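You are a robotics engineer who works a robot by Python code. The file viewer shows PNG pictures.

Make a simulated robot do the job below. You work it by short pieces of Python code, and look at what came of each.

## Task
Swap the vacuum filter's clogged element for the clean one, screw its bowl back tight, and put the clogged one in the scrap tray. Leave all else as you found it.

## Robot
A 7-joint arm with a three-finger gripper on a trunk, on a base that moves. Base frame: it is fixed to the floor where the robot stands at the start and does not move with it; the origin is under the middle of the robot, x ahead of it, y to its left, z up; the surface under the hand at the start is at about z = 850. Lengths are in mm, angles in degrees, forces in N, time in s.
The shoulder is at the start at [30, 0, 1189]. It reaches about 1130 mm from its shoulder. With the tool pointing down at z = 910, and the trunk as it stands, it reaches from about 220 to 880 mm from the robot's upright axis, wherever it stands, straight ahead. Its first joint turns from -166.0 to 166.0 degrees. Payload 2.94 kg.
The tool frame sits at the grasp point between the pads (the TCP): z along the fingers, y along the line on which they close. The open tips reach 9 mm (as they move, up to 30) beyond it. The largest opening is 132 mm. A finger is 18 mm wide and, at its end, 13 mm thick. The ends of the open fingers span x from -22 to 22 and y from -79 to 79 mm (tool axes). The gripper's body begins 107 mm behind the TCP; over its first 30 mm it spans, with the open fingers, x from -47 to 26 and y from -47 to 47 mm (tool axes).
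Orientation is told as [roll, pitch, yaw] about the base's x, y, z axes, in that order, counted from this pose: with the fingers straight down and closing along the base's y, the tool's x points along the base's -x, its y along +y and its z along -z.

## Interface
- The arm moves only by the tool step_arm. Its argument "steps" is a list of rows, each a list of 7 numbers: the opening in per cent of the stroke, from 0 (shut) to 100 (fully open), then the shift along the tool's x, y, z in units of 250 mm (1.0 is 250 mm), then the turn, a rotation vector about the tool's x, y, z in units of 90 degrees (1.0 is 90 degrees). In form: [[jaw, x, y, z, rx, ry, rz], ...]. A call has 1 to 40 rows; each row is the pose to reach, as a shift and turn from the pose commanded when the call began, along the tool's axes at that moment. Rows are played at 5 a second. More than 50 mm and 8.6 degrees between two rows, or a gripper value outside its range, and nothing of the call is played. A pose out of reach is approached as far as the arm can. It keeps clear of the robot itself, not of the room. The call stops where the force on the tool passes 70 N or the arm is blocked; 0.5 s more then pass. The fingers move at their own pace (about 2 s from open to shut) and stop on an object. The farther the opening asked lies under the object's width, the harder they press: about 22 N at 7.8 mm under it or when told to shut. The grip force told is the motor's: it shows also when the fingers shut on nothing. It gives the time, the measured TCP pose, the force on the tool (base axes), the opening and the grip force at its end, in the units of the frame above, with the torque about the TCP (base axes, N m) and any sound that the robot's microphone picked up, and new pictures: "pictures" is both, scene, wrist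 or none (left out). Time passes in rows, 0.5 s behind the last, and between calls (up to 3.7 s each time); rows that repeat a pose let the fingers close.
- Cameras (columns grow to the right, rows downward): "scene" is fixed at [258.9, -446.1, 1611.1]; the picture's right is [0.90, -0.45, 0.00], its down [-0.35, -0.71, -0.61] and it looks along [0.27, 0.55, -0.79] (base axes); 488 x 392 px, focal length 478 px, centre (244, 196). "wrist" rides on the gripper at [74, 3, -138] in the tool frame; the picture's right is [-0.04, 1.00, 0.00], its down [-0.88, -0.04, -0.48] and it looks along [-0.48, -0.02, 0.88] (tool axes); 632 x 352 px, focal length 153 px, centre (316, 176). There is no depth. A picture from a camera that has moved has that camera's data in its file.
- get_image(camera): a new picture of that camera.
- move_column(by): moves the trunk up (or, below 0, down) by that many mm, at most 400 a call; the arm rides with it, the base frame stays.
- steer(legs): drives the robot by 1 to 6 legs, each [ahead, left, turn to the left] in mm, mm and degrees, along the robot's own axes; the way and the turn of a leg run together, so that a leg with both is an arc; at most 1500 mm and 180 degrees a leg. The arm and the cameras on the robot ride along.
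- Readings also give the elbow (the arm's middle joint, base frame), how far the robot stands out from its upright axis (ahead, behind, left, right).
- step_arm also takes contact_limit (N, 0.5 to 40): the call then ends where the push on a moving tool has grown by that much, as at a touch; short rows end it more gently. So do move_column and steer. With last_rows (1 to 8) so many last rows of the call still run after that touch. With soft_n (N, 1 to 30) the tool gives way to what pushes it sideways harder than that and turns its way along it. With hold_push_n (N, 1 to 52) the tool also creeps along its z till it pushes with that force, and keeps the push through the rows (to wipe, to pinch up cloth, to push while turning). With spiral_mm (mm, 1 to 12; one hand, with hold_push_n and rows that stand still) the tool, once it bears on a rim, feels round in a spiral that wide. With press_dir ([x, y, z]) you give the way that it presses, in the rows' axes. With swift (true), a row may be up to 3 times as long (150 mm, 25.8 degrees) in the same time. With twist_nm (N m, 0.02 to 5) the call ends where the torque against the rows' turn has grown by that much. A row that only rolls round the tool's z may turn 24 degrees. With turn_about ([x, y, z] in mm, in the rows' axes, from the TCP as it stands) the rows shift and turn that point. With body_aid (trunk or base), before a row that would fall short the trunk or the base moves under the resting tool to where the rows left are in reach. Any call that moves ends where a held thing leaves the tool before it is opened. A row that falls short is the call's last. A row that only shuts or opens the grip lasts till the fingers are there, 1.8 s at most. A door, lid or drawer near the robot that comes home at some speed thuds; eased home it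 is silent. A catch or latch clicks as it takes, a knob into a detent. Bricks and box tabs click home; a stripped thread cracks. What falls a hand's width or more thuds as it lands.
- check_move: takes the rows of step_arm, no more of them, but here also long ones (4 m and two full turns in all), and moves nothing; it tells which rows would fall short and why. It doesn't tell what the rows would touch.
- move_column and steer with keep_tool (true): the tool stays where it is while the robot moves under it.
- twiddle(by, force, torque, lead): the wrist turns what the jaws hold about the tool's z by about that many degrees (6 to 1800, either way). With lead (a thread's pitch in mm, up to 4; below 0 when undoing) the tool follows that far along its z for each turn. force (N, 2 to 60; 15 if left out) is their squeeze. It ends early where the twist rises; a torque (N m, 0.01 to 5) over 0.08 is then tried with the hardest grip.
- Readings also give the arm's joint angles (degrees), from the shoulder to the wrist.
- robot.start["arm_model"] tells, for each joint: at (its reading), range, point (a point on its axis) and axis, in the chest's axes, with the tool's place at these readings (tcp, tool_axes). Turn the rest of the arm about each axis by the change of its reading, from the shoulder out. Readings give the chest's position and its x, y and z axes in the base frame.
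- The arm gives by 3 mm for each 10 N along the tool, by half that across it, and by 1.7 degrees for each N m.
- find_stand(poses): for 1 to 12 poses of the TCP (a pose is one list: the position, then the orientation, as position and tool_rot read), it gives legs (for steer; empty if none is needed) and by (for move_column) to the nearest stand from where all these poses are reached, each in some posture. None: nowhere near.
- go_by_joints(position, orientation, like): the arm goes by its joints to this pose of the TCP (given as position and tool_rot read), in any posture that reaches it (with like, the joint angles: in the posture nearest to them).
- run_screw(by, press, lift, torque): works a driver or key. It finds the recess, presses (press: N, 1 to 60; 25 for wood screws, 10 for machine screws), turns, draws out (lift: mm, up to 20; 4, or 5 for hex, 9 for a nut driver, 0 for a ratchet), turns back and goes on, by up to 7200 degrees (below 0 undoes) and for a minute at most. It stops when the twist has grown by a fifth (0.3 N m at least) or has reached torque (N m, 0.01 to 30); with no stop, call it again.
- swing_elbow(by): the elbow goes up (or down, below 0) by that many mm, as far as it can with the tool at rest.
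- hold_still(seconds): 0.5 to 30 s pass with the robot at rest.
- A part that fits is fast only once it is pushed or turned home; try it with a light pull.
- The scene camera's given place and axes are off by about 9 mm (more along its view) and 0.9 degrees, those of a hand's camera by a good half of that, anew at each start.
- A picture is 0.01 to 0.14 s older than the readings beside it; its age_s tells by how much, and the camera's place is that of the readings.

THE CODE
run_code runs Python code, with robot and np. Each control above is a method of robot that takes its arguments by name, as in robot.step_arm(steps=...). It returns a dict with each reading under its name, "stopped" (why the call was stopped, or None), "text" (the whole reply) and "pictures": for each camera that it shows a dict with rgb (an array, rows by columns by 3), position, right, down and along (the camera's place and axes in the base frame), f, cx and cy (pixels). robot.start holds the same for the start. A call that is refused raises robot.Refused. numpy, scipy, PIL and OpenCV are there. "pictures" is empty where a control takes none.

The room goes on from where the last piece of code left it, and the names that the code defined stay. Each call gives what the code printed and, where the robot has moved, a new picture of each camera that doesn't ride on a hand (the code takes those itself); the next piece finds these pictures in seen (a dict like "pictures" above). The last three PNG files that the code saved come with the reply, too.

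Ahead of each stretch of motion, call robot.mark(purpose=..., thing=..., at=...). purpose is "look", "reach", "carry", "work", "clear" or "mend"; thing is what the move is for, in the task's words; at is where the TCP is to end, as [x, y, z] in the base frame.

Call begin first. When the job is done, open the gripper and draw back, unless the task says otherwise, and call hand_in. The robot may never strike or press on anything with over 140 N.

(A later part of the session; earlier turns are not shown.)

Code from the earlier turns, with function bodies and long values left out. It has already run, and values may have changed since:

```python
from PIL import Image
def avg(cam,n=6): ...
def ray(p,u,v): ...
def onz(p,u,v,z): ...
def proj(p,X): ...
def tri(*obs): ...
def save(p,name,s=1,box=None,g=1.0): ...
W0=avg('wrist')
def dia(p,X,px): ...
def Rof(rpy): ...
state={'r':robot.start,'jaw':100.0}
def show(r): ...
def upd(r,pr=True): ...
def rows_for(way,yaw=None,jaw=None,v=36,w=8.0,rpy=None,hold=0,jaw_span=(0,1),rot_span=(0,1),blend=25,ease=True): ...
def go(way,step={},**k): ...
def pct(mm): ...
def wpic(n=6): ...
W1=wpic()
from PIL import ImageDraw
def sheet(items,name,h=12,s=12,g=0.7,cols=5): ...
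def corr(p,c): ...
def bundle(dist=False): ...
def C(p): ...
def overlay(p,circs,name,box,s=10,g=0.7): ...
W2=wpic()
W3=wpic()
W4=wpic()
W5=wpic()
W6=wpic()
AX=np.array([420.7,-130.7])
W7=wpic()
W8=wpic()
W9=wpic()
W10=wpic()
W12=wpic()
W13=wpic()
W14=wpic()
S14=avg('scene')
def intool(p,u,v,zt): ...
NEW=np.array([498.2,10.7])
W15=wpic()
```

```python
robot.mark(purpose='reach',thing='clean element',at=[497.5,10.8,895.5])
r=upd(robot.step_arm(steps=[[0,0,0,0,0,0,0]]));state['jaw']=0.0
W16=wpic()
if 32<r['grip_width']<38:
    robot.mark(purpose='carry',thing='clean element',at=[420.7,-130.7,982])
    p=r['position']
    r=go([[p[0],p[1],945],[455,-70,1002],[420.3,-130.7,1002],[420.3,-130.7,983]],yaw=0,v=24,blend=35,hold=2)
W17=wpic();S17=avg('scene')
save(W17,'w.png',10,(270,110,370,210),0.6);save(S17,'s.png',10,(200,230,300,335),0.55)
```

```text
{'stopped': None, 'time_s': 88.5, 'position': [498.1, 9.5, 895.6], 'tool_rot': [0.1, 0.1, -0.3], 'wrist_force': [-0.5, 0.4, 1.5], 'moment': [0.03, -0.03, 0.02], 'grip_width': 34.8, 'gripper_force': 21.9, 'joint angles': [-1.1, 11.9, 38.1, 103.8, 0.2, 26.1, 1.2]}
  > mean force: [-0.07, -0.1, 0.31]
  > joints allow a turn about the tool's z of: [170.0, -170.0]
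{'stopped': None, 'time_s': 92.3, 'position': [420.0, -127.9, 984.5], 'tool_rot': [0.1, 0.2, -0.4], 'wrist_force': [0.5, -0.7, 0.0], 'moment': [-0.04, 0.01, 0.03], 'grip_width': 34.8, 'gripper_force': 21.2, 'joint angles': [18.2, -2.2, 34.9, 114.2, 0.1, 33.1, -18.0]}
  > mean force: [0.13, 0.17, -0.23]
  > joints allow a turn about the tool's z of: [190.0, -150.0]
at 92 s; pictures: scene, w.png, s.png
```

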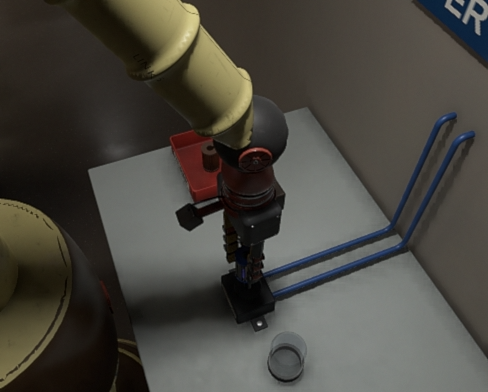

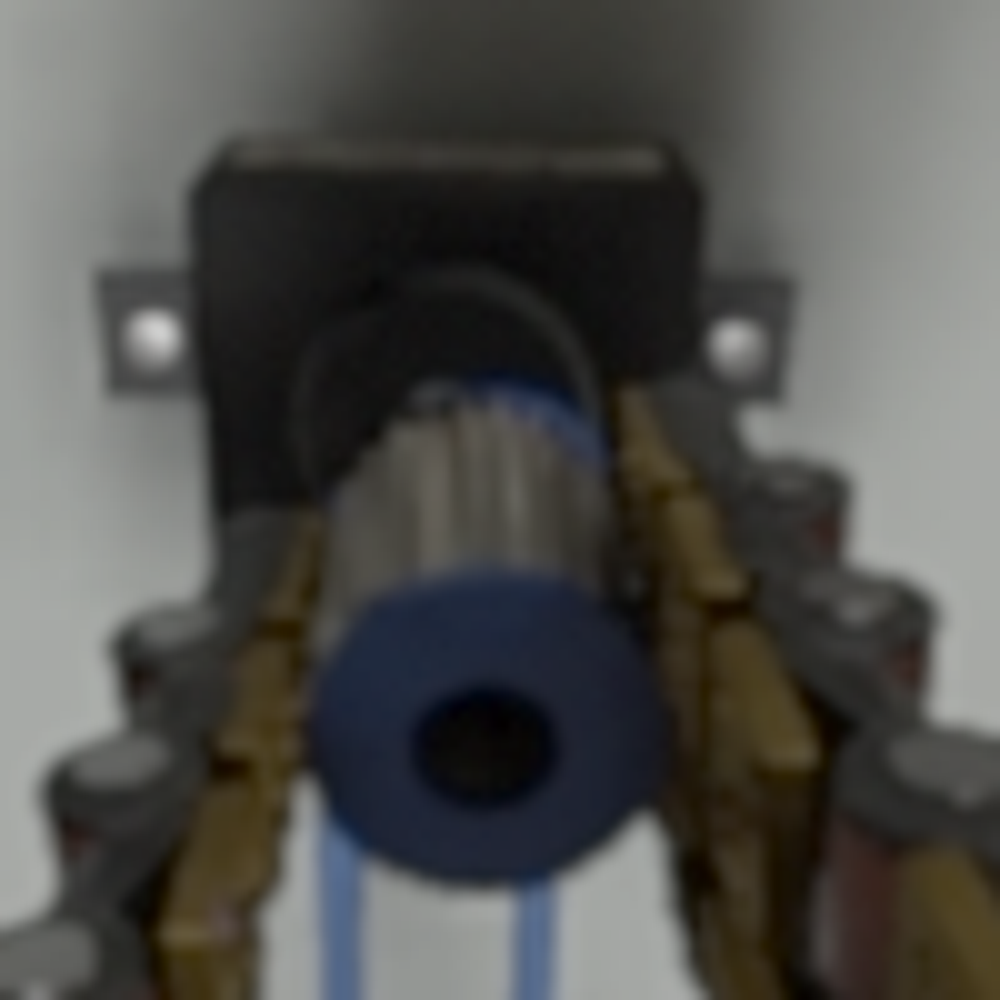

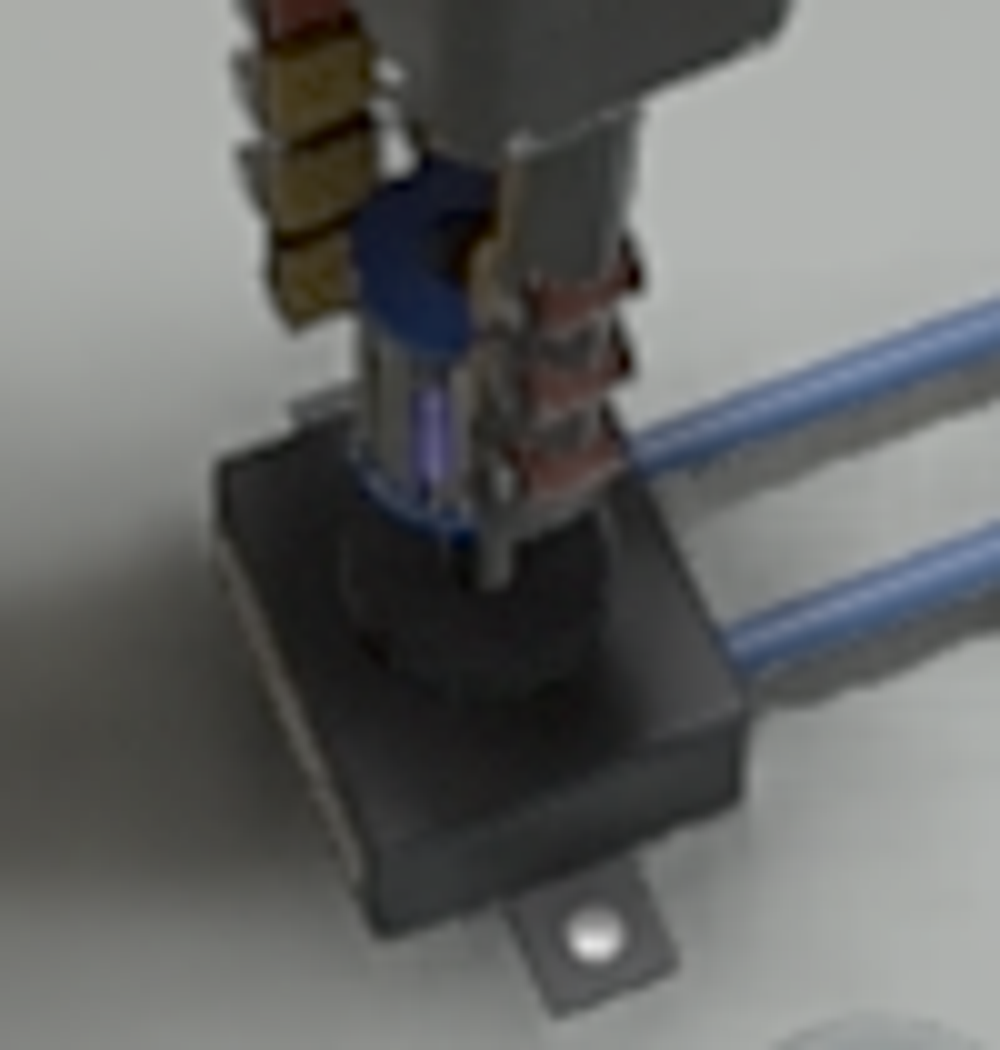

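```python
Ws=[W0,W1,W2,W3,W4,W5,W6,W7,W8,W9,W10,W12,W14,W15,W16,W17]
TC={'position':np.mean([p['R'].T@(C(p)['position']-p['tcp']) for p in Ws],0),'f':153.2,'cx':316.,'cy':176.}
for k in('right','down','along'): TC[k]=np.mean([p['R'].T@C(p)[k] for p in Ws],0)
print(TC)
def rel(p,u,v,dz):
    o,d=ray(TC,u,v);o=p['R']@o;d=p['R']@d;return o+d*(dz-o[2])/d[2]
def bolts(p,a,b):
    dz=855.7-p['tcp'][2];A=rel(p,*a,dz);B=rel(p,*b,dz);return ((A+B)/2).round(2),np.linalg.norm(A-B).round(1)
print('W9 axis',bolts(W9,(282.9,150.9),(350.6,152.2)),'hole',rel(W9,318.5,186.3,11).round(2))
print('W10 axis',bolts(W10,(260+216/8,100+326/8),(260+665/8,100+333/8)),W10['tcp'])
print('W17 axis',bolts(W17,(285.4,143.9),(343.9,144.7)),'hole',rel(W17,318.6,184.8,10).round(2),'bottom edge',rel(W17,317.6,147.8,-45.5).round(2))
print(np.abs(W17['rgb'][170:195,305:332]-W16['rgb'][170:195,305:332]).mean())
sheet([('9',W9,282.9,150.9),('9',W9,350.6,152.2),('9',W9,318.5,186.3),('17',W17,285.4,143.9),('17',W17,343.9,144.7),('17',W17,318.6,184.8),('16',W16,318.6,184.8),('16',W16,317.6,147.8),('17',W17,317.6,147.8)],'a.png',h=10,s=14,g=0.5,cols=3)
```

```text
{'position': array([  75.57432298,    0.93363298, -134.55363543]), 'f': 153.2, 'cx': 316.0, 'cy': 176.0, 'right': array([-0.04520639,  0.99894839, -0.00657577]), 'down': array([-0.88232201, -0.04301632, -0.46869956]), 'along': array([-0.46846869, -0.01540626,  0.88334187])}
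W9 axis (array([  0.66,  -0.25, -88.2 ]), np.float64(102.8)) hole [ 1.09  0.7  11.  ]
W10 axis (array([  -0.47,   -2.76, -143.1 ]), np.float64(102.8)) [ 420.8 -128.3  998.8]
W17 axis (array([   0.66,   -2.81, -128.8 ]), np.float64(102.6)) hole [ 0.09  0.78 10.  ] bottom edge [-18.78   1.69 -45.5 ]
4.263868312757202
at 92 s; pictures: a.png
```

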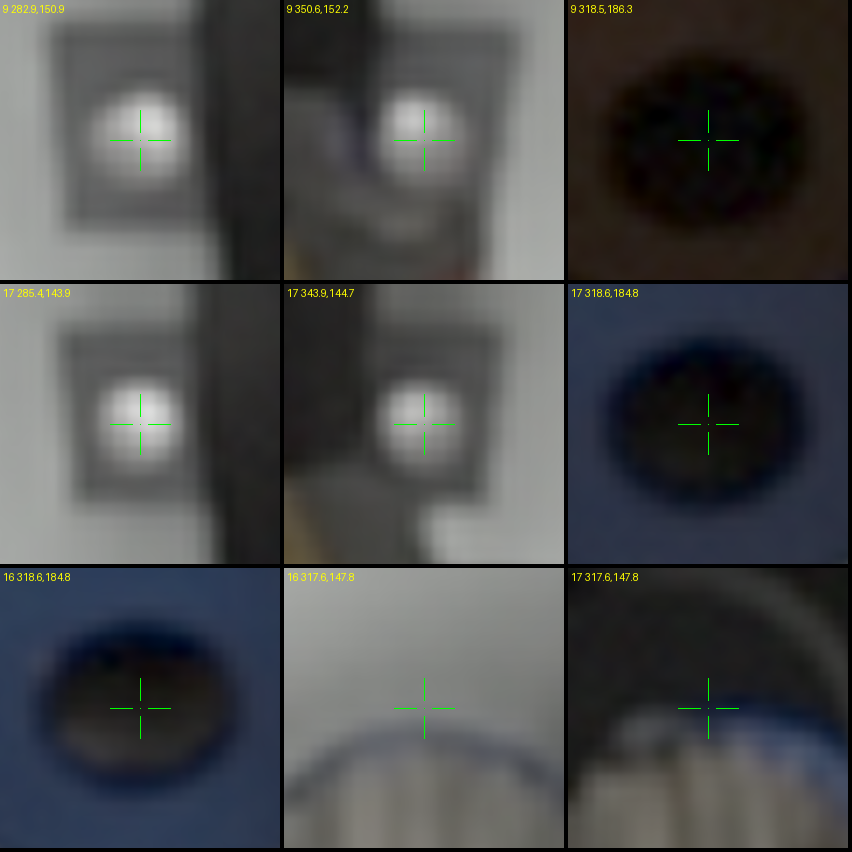

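```python
def ovt(p,circs,box,s=14,g=0.55):
    a=np.clip(255*(np.asarray(p['rgb'],float)/255)**g,0,255).astype(np.uint8)
    im=Image.fromarray(a).crop(box);im=im.resize((im.width*s,im.height*s),Image.BICUBIC);d=ImageDraw.Draw(im)
    for i,(cx,cy,z,r) in enumerate(circs):
        t=np.linspace(0,2*np.pi,48,endpoint=False)
        uv=(proj(TC,np.c_[cx+r*np.cos(t),cy+r*np.sin(t),z+0*t])-box[:2])*s
        for u,v in uv: d.ellipse([u-1,v-1,u+1,v+1],fill=[(0,255,0),(255,255,0),(255,0,255)][i%3])
    return im
def side(ims,name):
    o=Image.new('RGB',(sum(i.width for i in ims),ims[0].height));x0=0
    for i in ims:o.paste(i,(x0,0));x0+=i.width
    o.save(name)
cs=[(-0.1,0.7,-10,17.5),(-0.1,0.7,45.5,17.5)]
side([ovt(p,cs,(295,142,342,202)) for p in (W16,W17,W10)],'a.png')
```

```text
at 92 s; pictures: a.png
```

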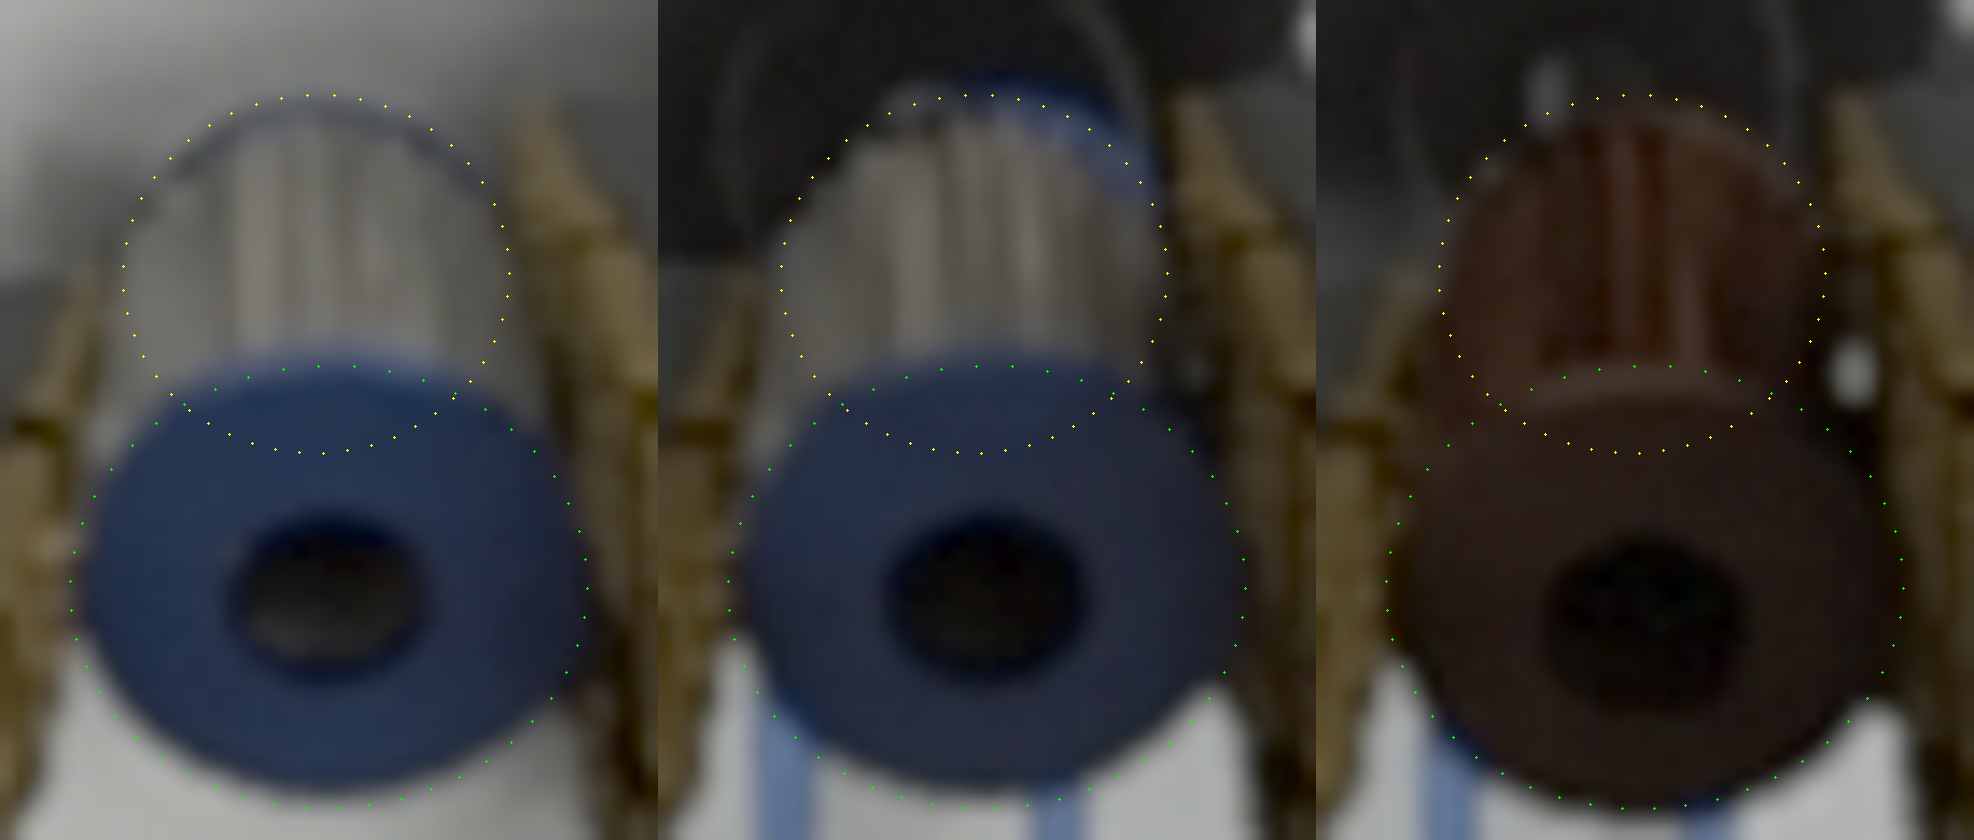

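```python
robot.mark(purpose='carry',thing='clean element',at=[420.9,-130.8,944])
def rel_rows(ds,jaw=None):
    R=Rof(state['r']['tool_rot']);j=state['jaw'] if jaw is None else jaw
    return [[j]+[float(v) for v in R.T@np.array(d,float)/250]+[0,0,0] for d in ds]
ds=[(0.9,-2.9,-2)]+[(0.9,-2.9,-z) for z in np.r_[4:16:2,16:47:3]]
r=upd(robot.step_arm(steps=rel_rows(ds),contact_limit=5))
W18=wpic();S18=avg('scene')
save(W18,'w.png',10,(270,120,370,220),0.6);save(S18,'s.png',10,(200,230,300,335),0.55)
```

```text
{'stopped': "stopped in row 17: the force on the tool changed by as much as was asked; the commanded pose now lies on the row's line, as far along as the tool got", 'time_s': 96.2, 'position': [420.6, -131.2, 945.7], 'tool_rot': [0.2, 0.2, -0.3], 'wrist_force': [0.2, -0.1, 2.3], 'moment': [-0.01, 0.0, -0.01], 'grip_width': 34.8, 'gripper_force': 22.0, 'joint angles': [18.6, 1.2, 37.6, 113.0, 0.1, 28.2, -18.5]}
  > joints allow a turn about the tool's z of: [190.0, -150.0]
  > stopped in row 17: the force on the tool changed by as much as was asked; the commanded pose now lies on the row's line, as far along as the tool got
at 96 s; pictures: scene, w.png, s.png
```

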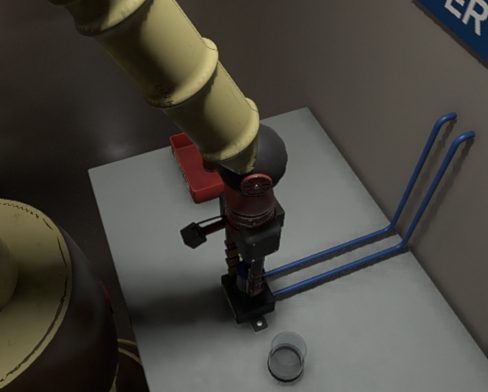

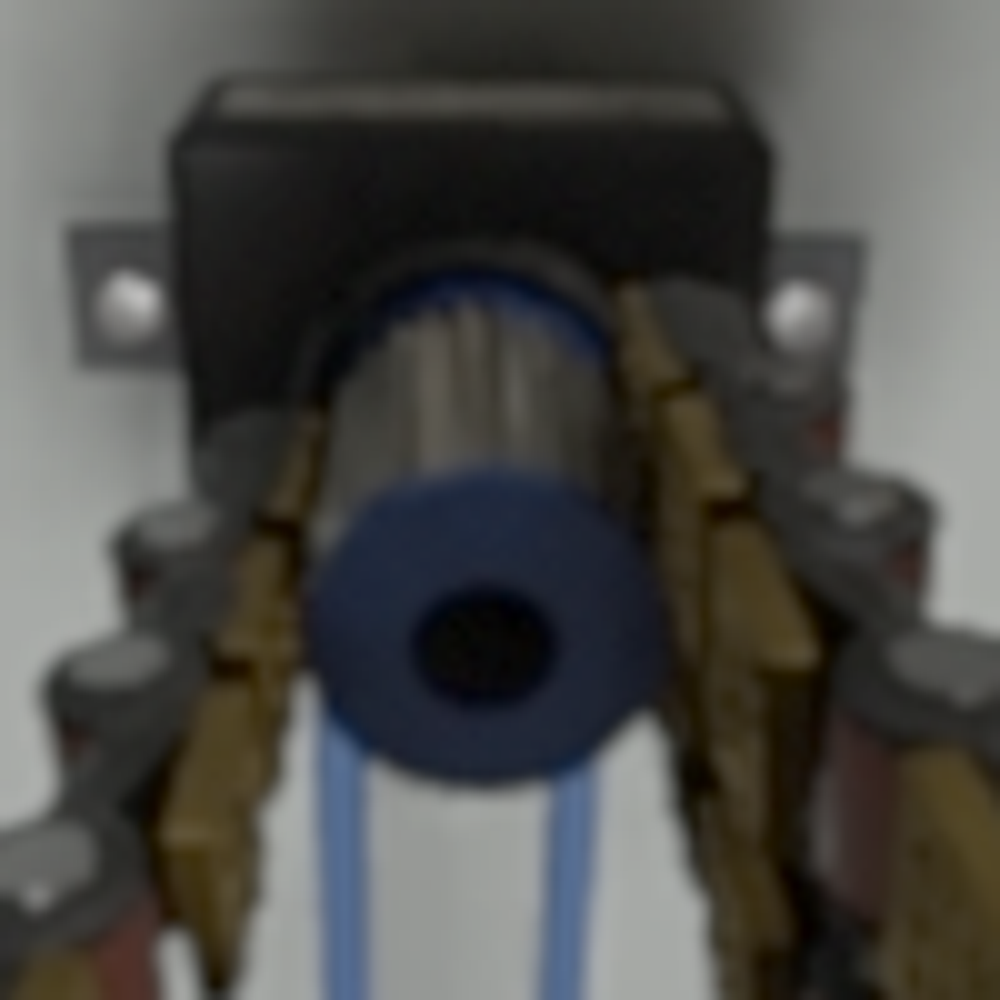

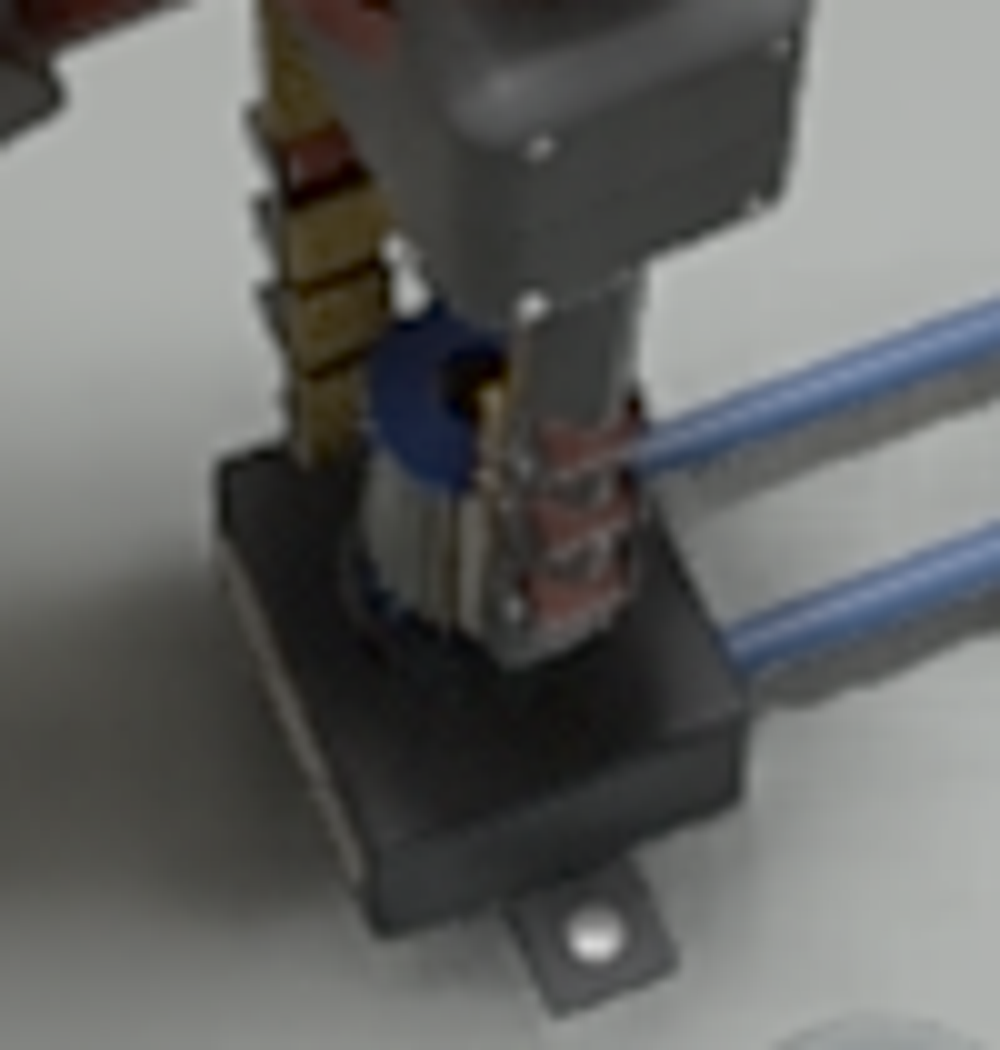

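```python
robot.mark(purpose='work',thing='clean element',at=[420.6,-131.2,945])
r=upd(robot.step_arm(steps=rel_rows([(0,0,-1.5),(0,0,-3),(0,0,-4),(0,0,-4)])))
W19=wpic()
sheet([('18',W18,282.9,150.9),('18',W18,350.6,152.2),('18',W18,318.5,184.8),('19',W19,282.9,150.9),('19',W19,350.6,152.2),('19',W19,318.5,184.8)],'a.png',h=10,s=14,g=0.5,cols=3)
```

```text
{'stopped': None, 'time_s': 97.1, 'position': [420.8, -131.3, 945.7], 'tool_rot': [0.2, 0.2, -0.2], 'wrist_force': [-2.7, 1.5, 12.9], 'moment': [0.04, 0.02, 0.01], 'grip_width': 34.8, 'gripper_force': 22.1, 'joint angles': [18.8, 1.6, 37.5, 112.6, 0.4, 28.4, -18.9]}
  > joints allow a turn about the tool's z of: [190.0, -150.0]
at 97 s; pictures: scene, a.png
```

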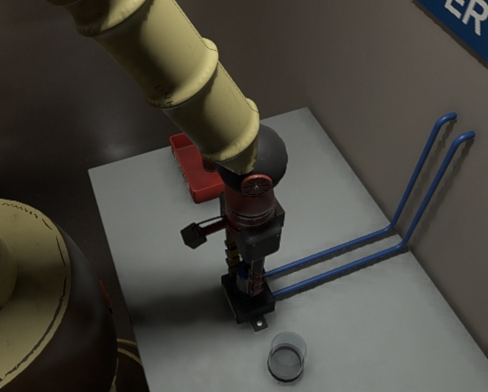

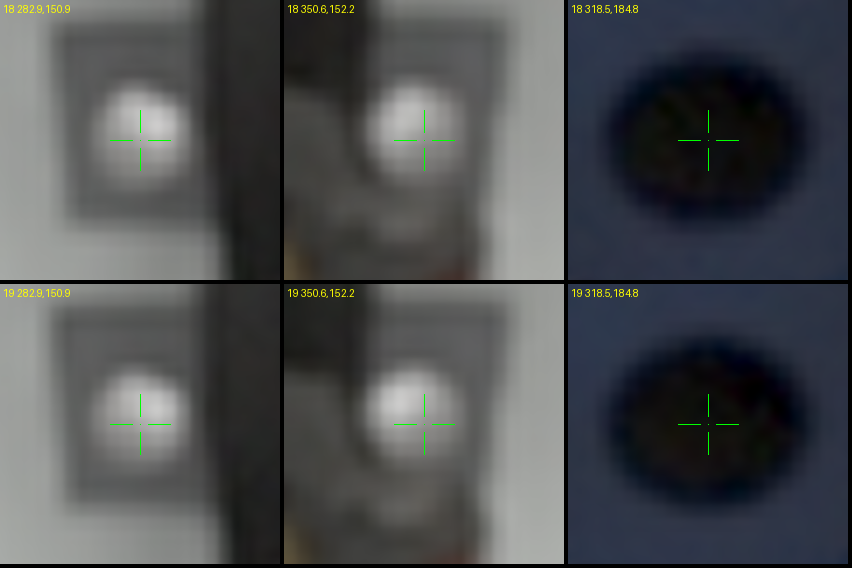

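```python
robot.mark(purpose='clear',thing='clean element',at=[420.7,-131.2,946])
r=upd(robot.step_arm(steps=rel_rows([(0,0,4)],0.0)+rel_rows([(0,0,4)],pct(54))));state['jaw']=pct(54)
BOWL=np.array([425.6,-258.3])
robot.mark(purpose='reach',thing='filter bowl',at=[425.6,-258.3,903])
p=r['position']
r=go([[p[0],p[1],1022],[*BOWL,1005],[*BOWL,962]],yaw=0,v=26,blend=28,jaw=pct(76),jaw_span=(0.0,0.6),hold=1)
W20=wpic();S20=avg('scene')
cs=[(*BOWL,921,26.3),(*BOWL,850,27.5)]
overlay(W20,cs,'w.png',(270,105,370,205));overlay(S20,cs+[(*AX,955.3,17.7)],'s.png',(200,230,340,392),s=7)
```

```text
{'stopped': None, 'time_s': 98.2, 'position': [421.6, -131.4, 946.5], 'tool_rot': [0.2, 0.3, -0.2], 'wrist_force': [0.3, -0.4, 1.2], 'moment': [-0.03, -0.02, 0.01], 'grip_width': 54.0, 'gripper_force': 0.0, 'joint angles': [18.8, 1.3, 37.6, 112.9, 0.3, 28.3, -18.9]}
  > joints allow a turn about the tool's z of: [190.0, -150.0]
{'stopped': None, 'time_s': 101.7, 'position': [422.9, -259.2, 962.3], 'tool_rot': [0.0, -0.1, 0.2], 'wrist_force': [-0.5, 0.5, -0.1], 'moment': [-0.04, 0.02, 0.01], 'grip_width': 76.4, 'gripper_force': 0.1, 'joint angles': [33.6, 6.3, 34.5, 105.3, 0.3, 33.5, -34.0]}
  > joints allow a turn about the tool's z of: [200.0, -130.0]
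at 102 s; pictures: scene, w.png, s.png
```

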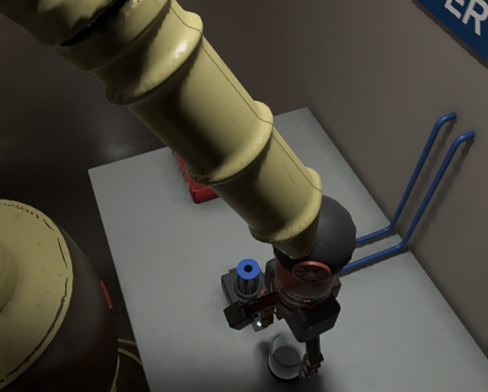

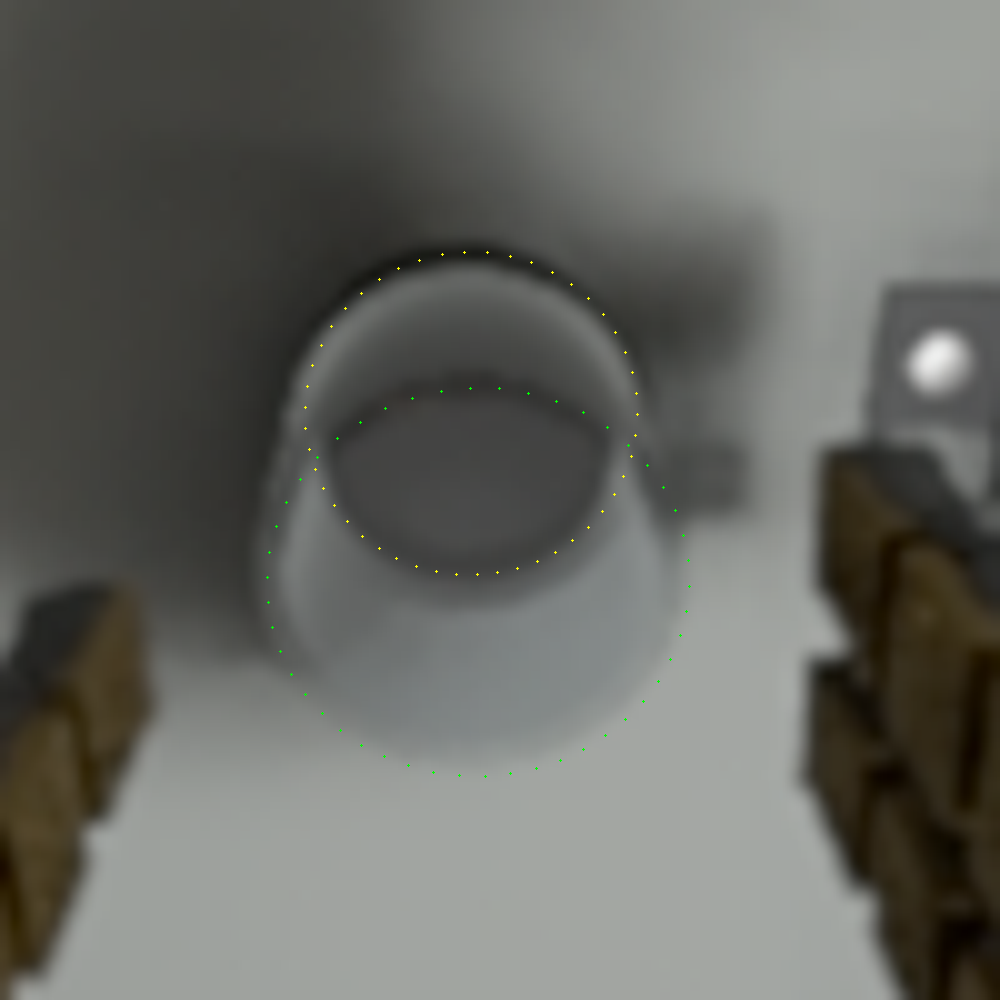

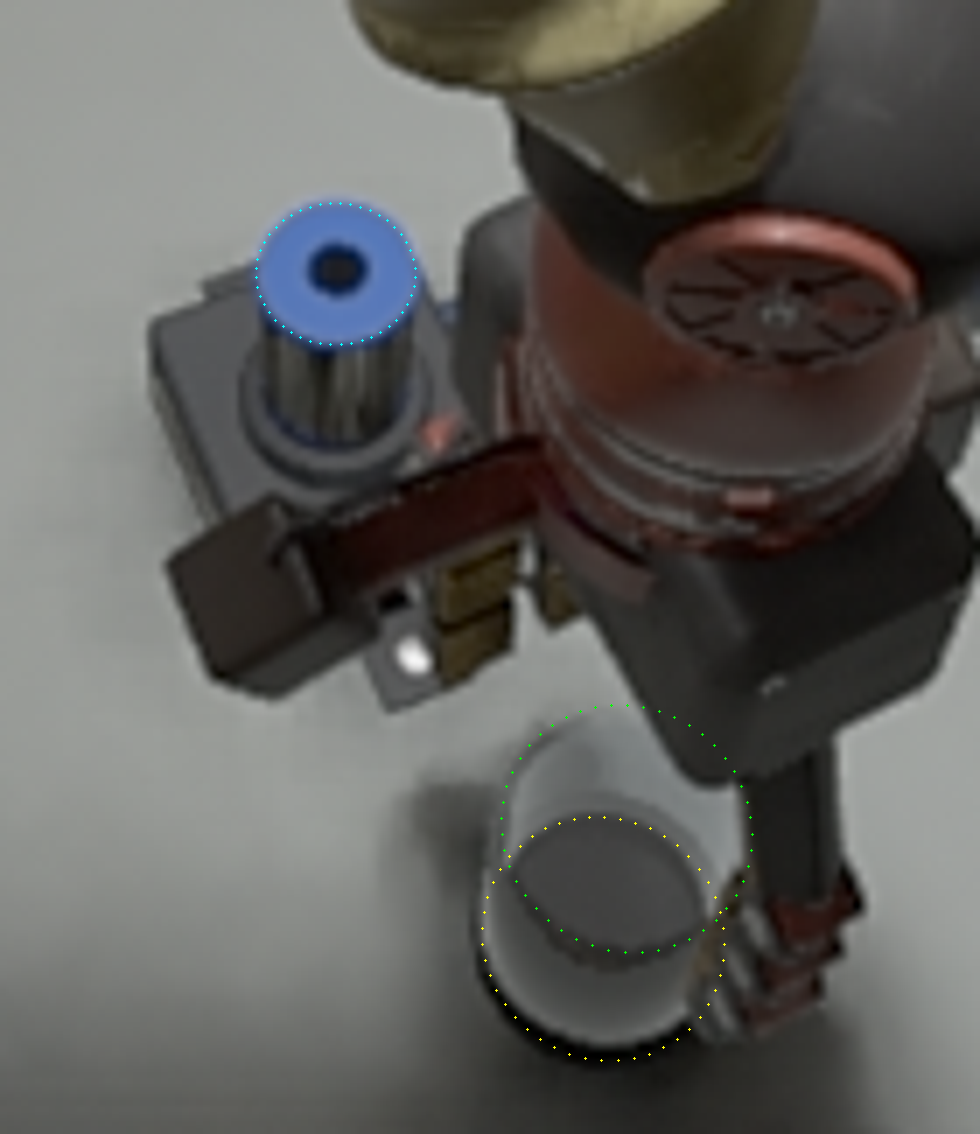

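```python
BOWL=np.array([424.6,-258.8])
robot.mark(purpose='reach',thing='filter bowl',at=[424.6,-258.8,903])
rows=rows_for([[*BOWL,903]],yaw=0,v=20,jaw=pct(70))
rows+=[[0.0]+rows[-1][1:]]
r=upd(robot.step_arm(steps=rows));state['jaw']=0.0
W21=wpic();S21=avg('scene')
cs=[(0,0.7,-17,26.3),(0,0.7,53,28.5)]
side([ovt(p,cs,(280,132,358,218),s=8,g=0.65) for p in (W2,W6,W21)],'a.png')
```

```text
{'stopped': None, 'time_s': 104.4, 'position': [425.8, -258.4, 902.8], 'tool_rot': [-0.1, 0.1, 0.3], 'wrist_force': [0.0, 1.1, 1.5], 'moment': [0.09, -0.09, -0.01], 'grip_width': 54.1, 'gripper_force': 21.4, 'joint angles': [33.3, 11.8, 37.8, 103.0, 0.0, 27.1, -33.5]}
  > joints allow a turn about the tool's z of: [200.0, -140.0]
at 104 s; pictures: scene, a.png
```

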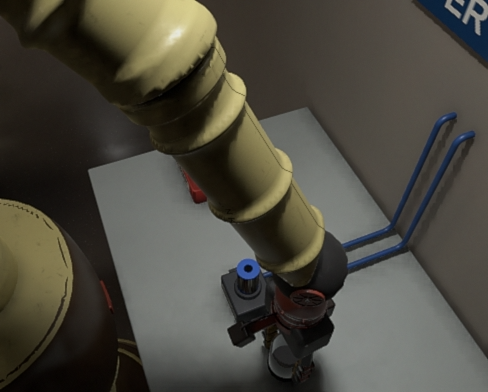

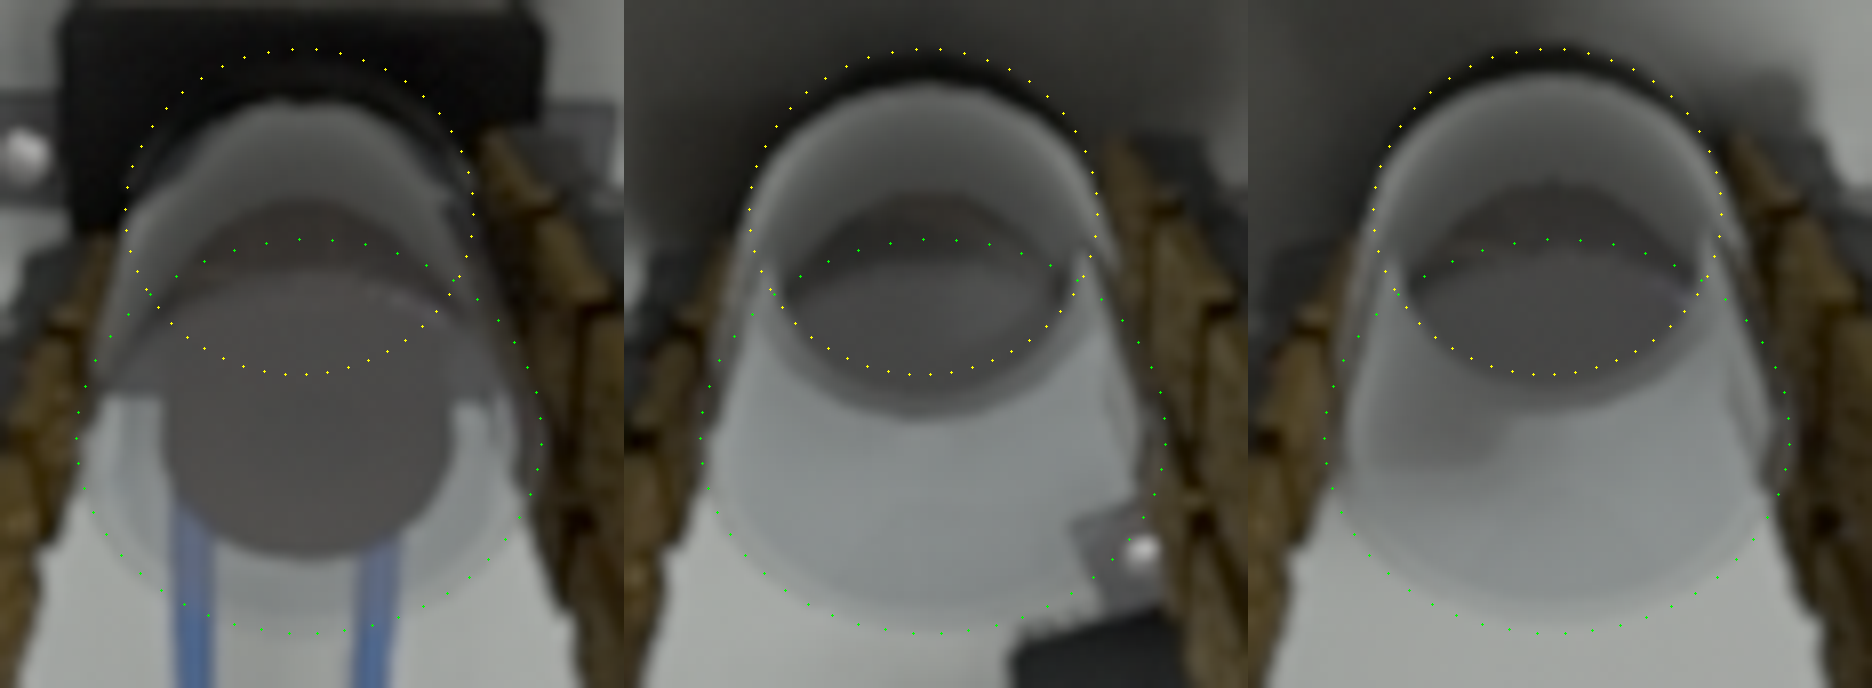

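```python
robot.mark(purpose='carry',thing='filter bowl',at=[420.9,-130.7,953])
p=state['r']['position']
r=go([[p[0],p[1],1040],[420.9,-130.7,1040],[420.9,-130.7,1018]],yaw=70,v=26,blend=50,rot_span=(0.08,0.95),hold=2)
W22=wpic();S22=avg('scene')
save(W22,'w.png',8,(260,90,380,220),0.6);save(S22,'s.png',9,(200,215,300,335),0.55)
```

```text
{'stopped': None, 'time_s': 108.4, 'position': [422.5, -130.5, 1018.6], 'tool_rot': [0.1, -0.2, 69.4], 'wrist_force': [-0.3, -1.2, -0.2], 'moment': [0.01, 0.02, -0.01], 'grip_width': 54.1, 'gripper_force': 21.6, 'joint angles': [18.7, -4.6, 33.0, 113.9, 0.6, 37.5, -88.6]}
  > mean force: [-0.04, -0.27, -0.48]
  > joints allow a turn about the tool's z of: [260.0, -80.0]
at 108 s; pictures: scene, w.png, s.png
```

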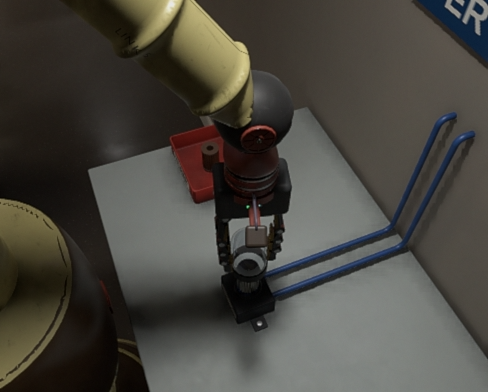

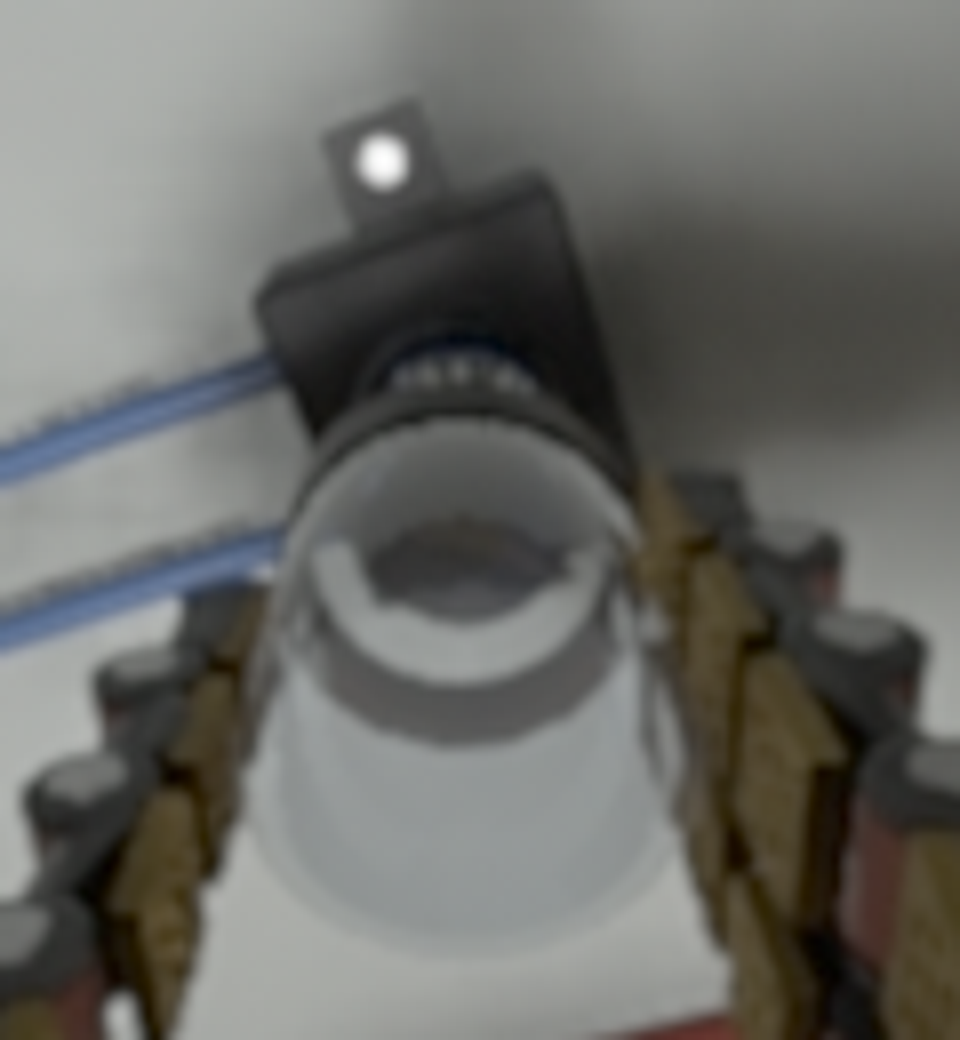

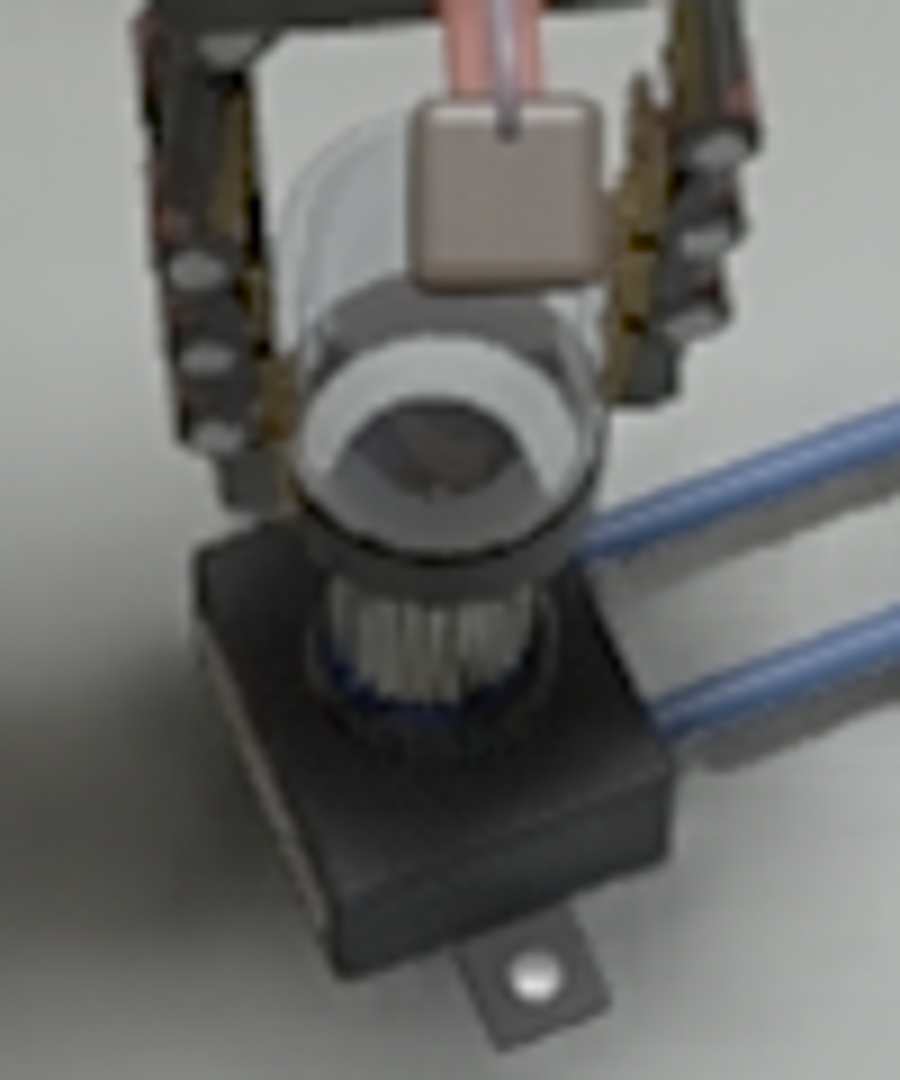

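```python
b=rel(W22,260+382/8,90+161/8,855.7-W22['tcp'][2]);print('axis rel',b[:2]+np.array([3.4,51.4]))
print('bowl rel',W22['R']@np.array([0.7,0.7,53]))
ax=W22['R'].T@np.r_[b[:2]+np.array([3.4,51.4]),900-W22['tcp'][2]]
ax2=W22['R'].T@np.r_[b[:2]+np.array([3.4,51.4]),955.3-W22['tcp'][2]]
ovt(W22,[(0.7,0.7,53,28),(*ax,17.5),(*ax2,17.5),(0.7,0.7,53,23.5)],(280,122,358,200),s=12).save('a.png')
c=W22['tcp']+W22['R']@np.array([0.7,0.7,53])
overlay(S22,[(*c,28),(*AX,900,22),(*c,23.5)],'s.png',(220,240,280,310),s=14,g=0.55)
```

```text
axis rel [-2.78013441 -1.05391986]
bowl rel [ -0.92302539  -0.20323171 -53.00081812]
at 108 s; pictures: a.png, s.png
```

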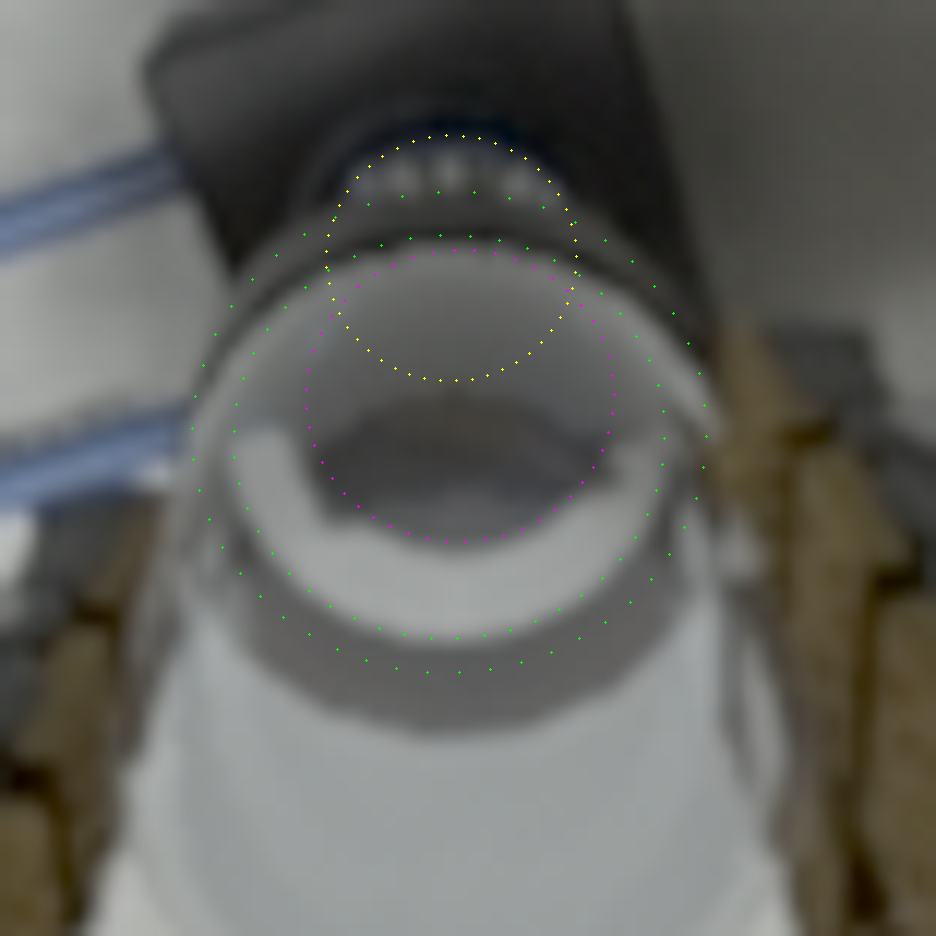

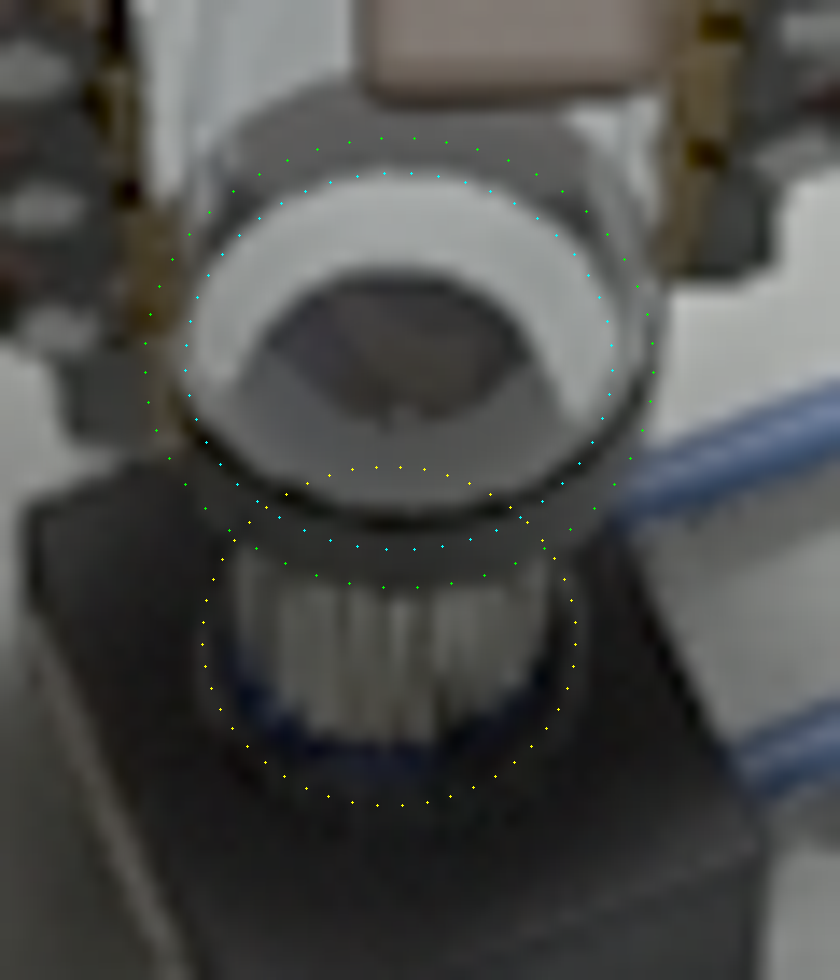

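```python
ds=[(-1.4,-0.3,-z) for z in np.r_[5:58:5,58:77:2]]
r=upd(robot.step_arm(steps=rel_rows(ds),contact_limit=4))
W23=wpic();S23=avg('scene')
save(W23,'w.png',8,(260,100,380,220),0.6);save(S23,'s.png',9,(200,215,300,335),0.55)
```

```text
{'stopped': "stopped in row 18: the force on the tool changed by as much as was asked; the commanded pose now lies on the row's line, as far along as the tool got", 'time_s': 112.6, 'position': [421.1, -131.3, 953.6], 'tool_rot': [0.0, -0.1, 69.4], 'wrist_force': [-0.3, -0.8, -0.7], 'moment': [-0.04, 0.0, -0.02], 'grip_width': 54.1, 'gripper_force': 21.7, 'joint angles': [18.7, 0.3, 37.6, 112.9, 0.5, 28.9, -88.6]}
  > joints allow a turn about the tool's z of: [260.0, -80.0]
  > stopped in row 18: the force on the tool changed by as much as was asked; the commanded pose now lies on the row's line, as far along as the tool got
at 113 s; pictures: scene, w.png, s.png
```

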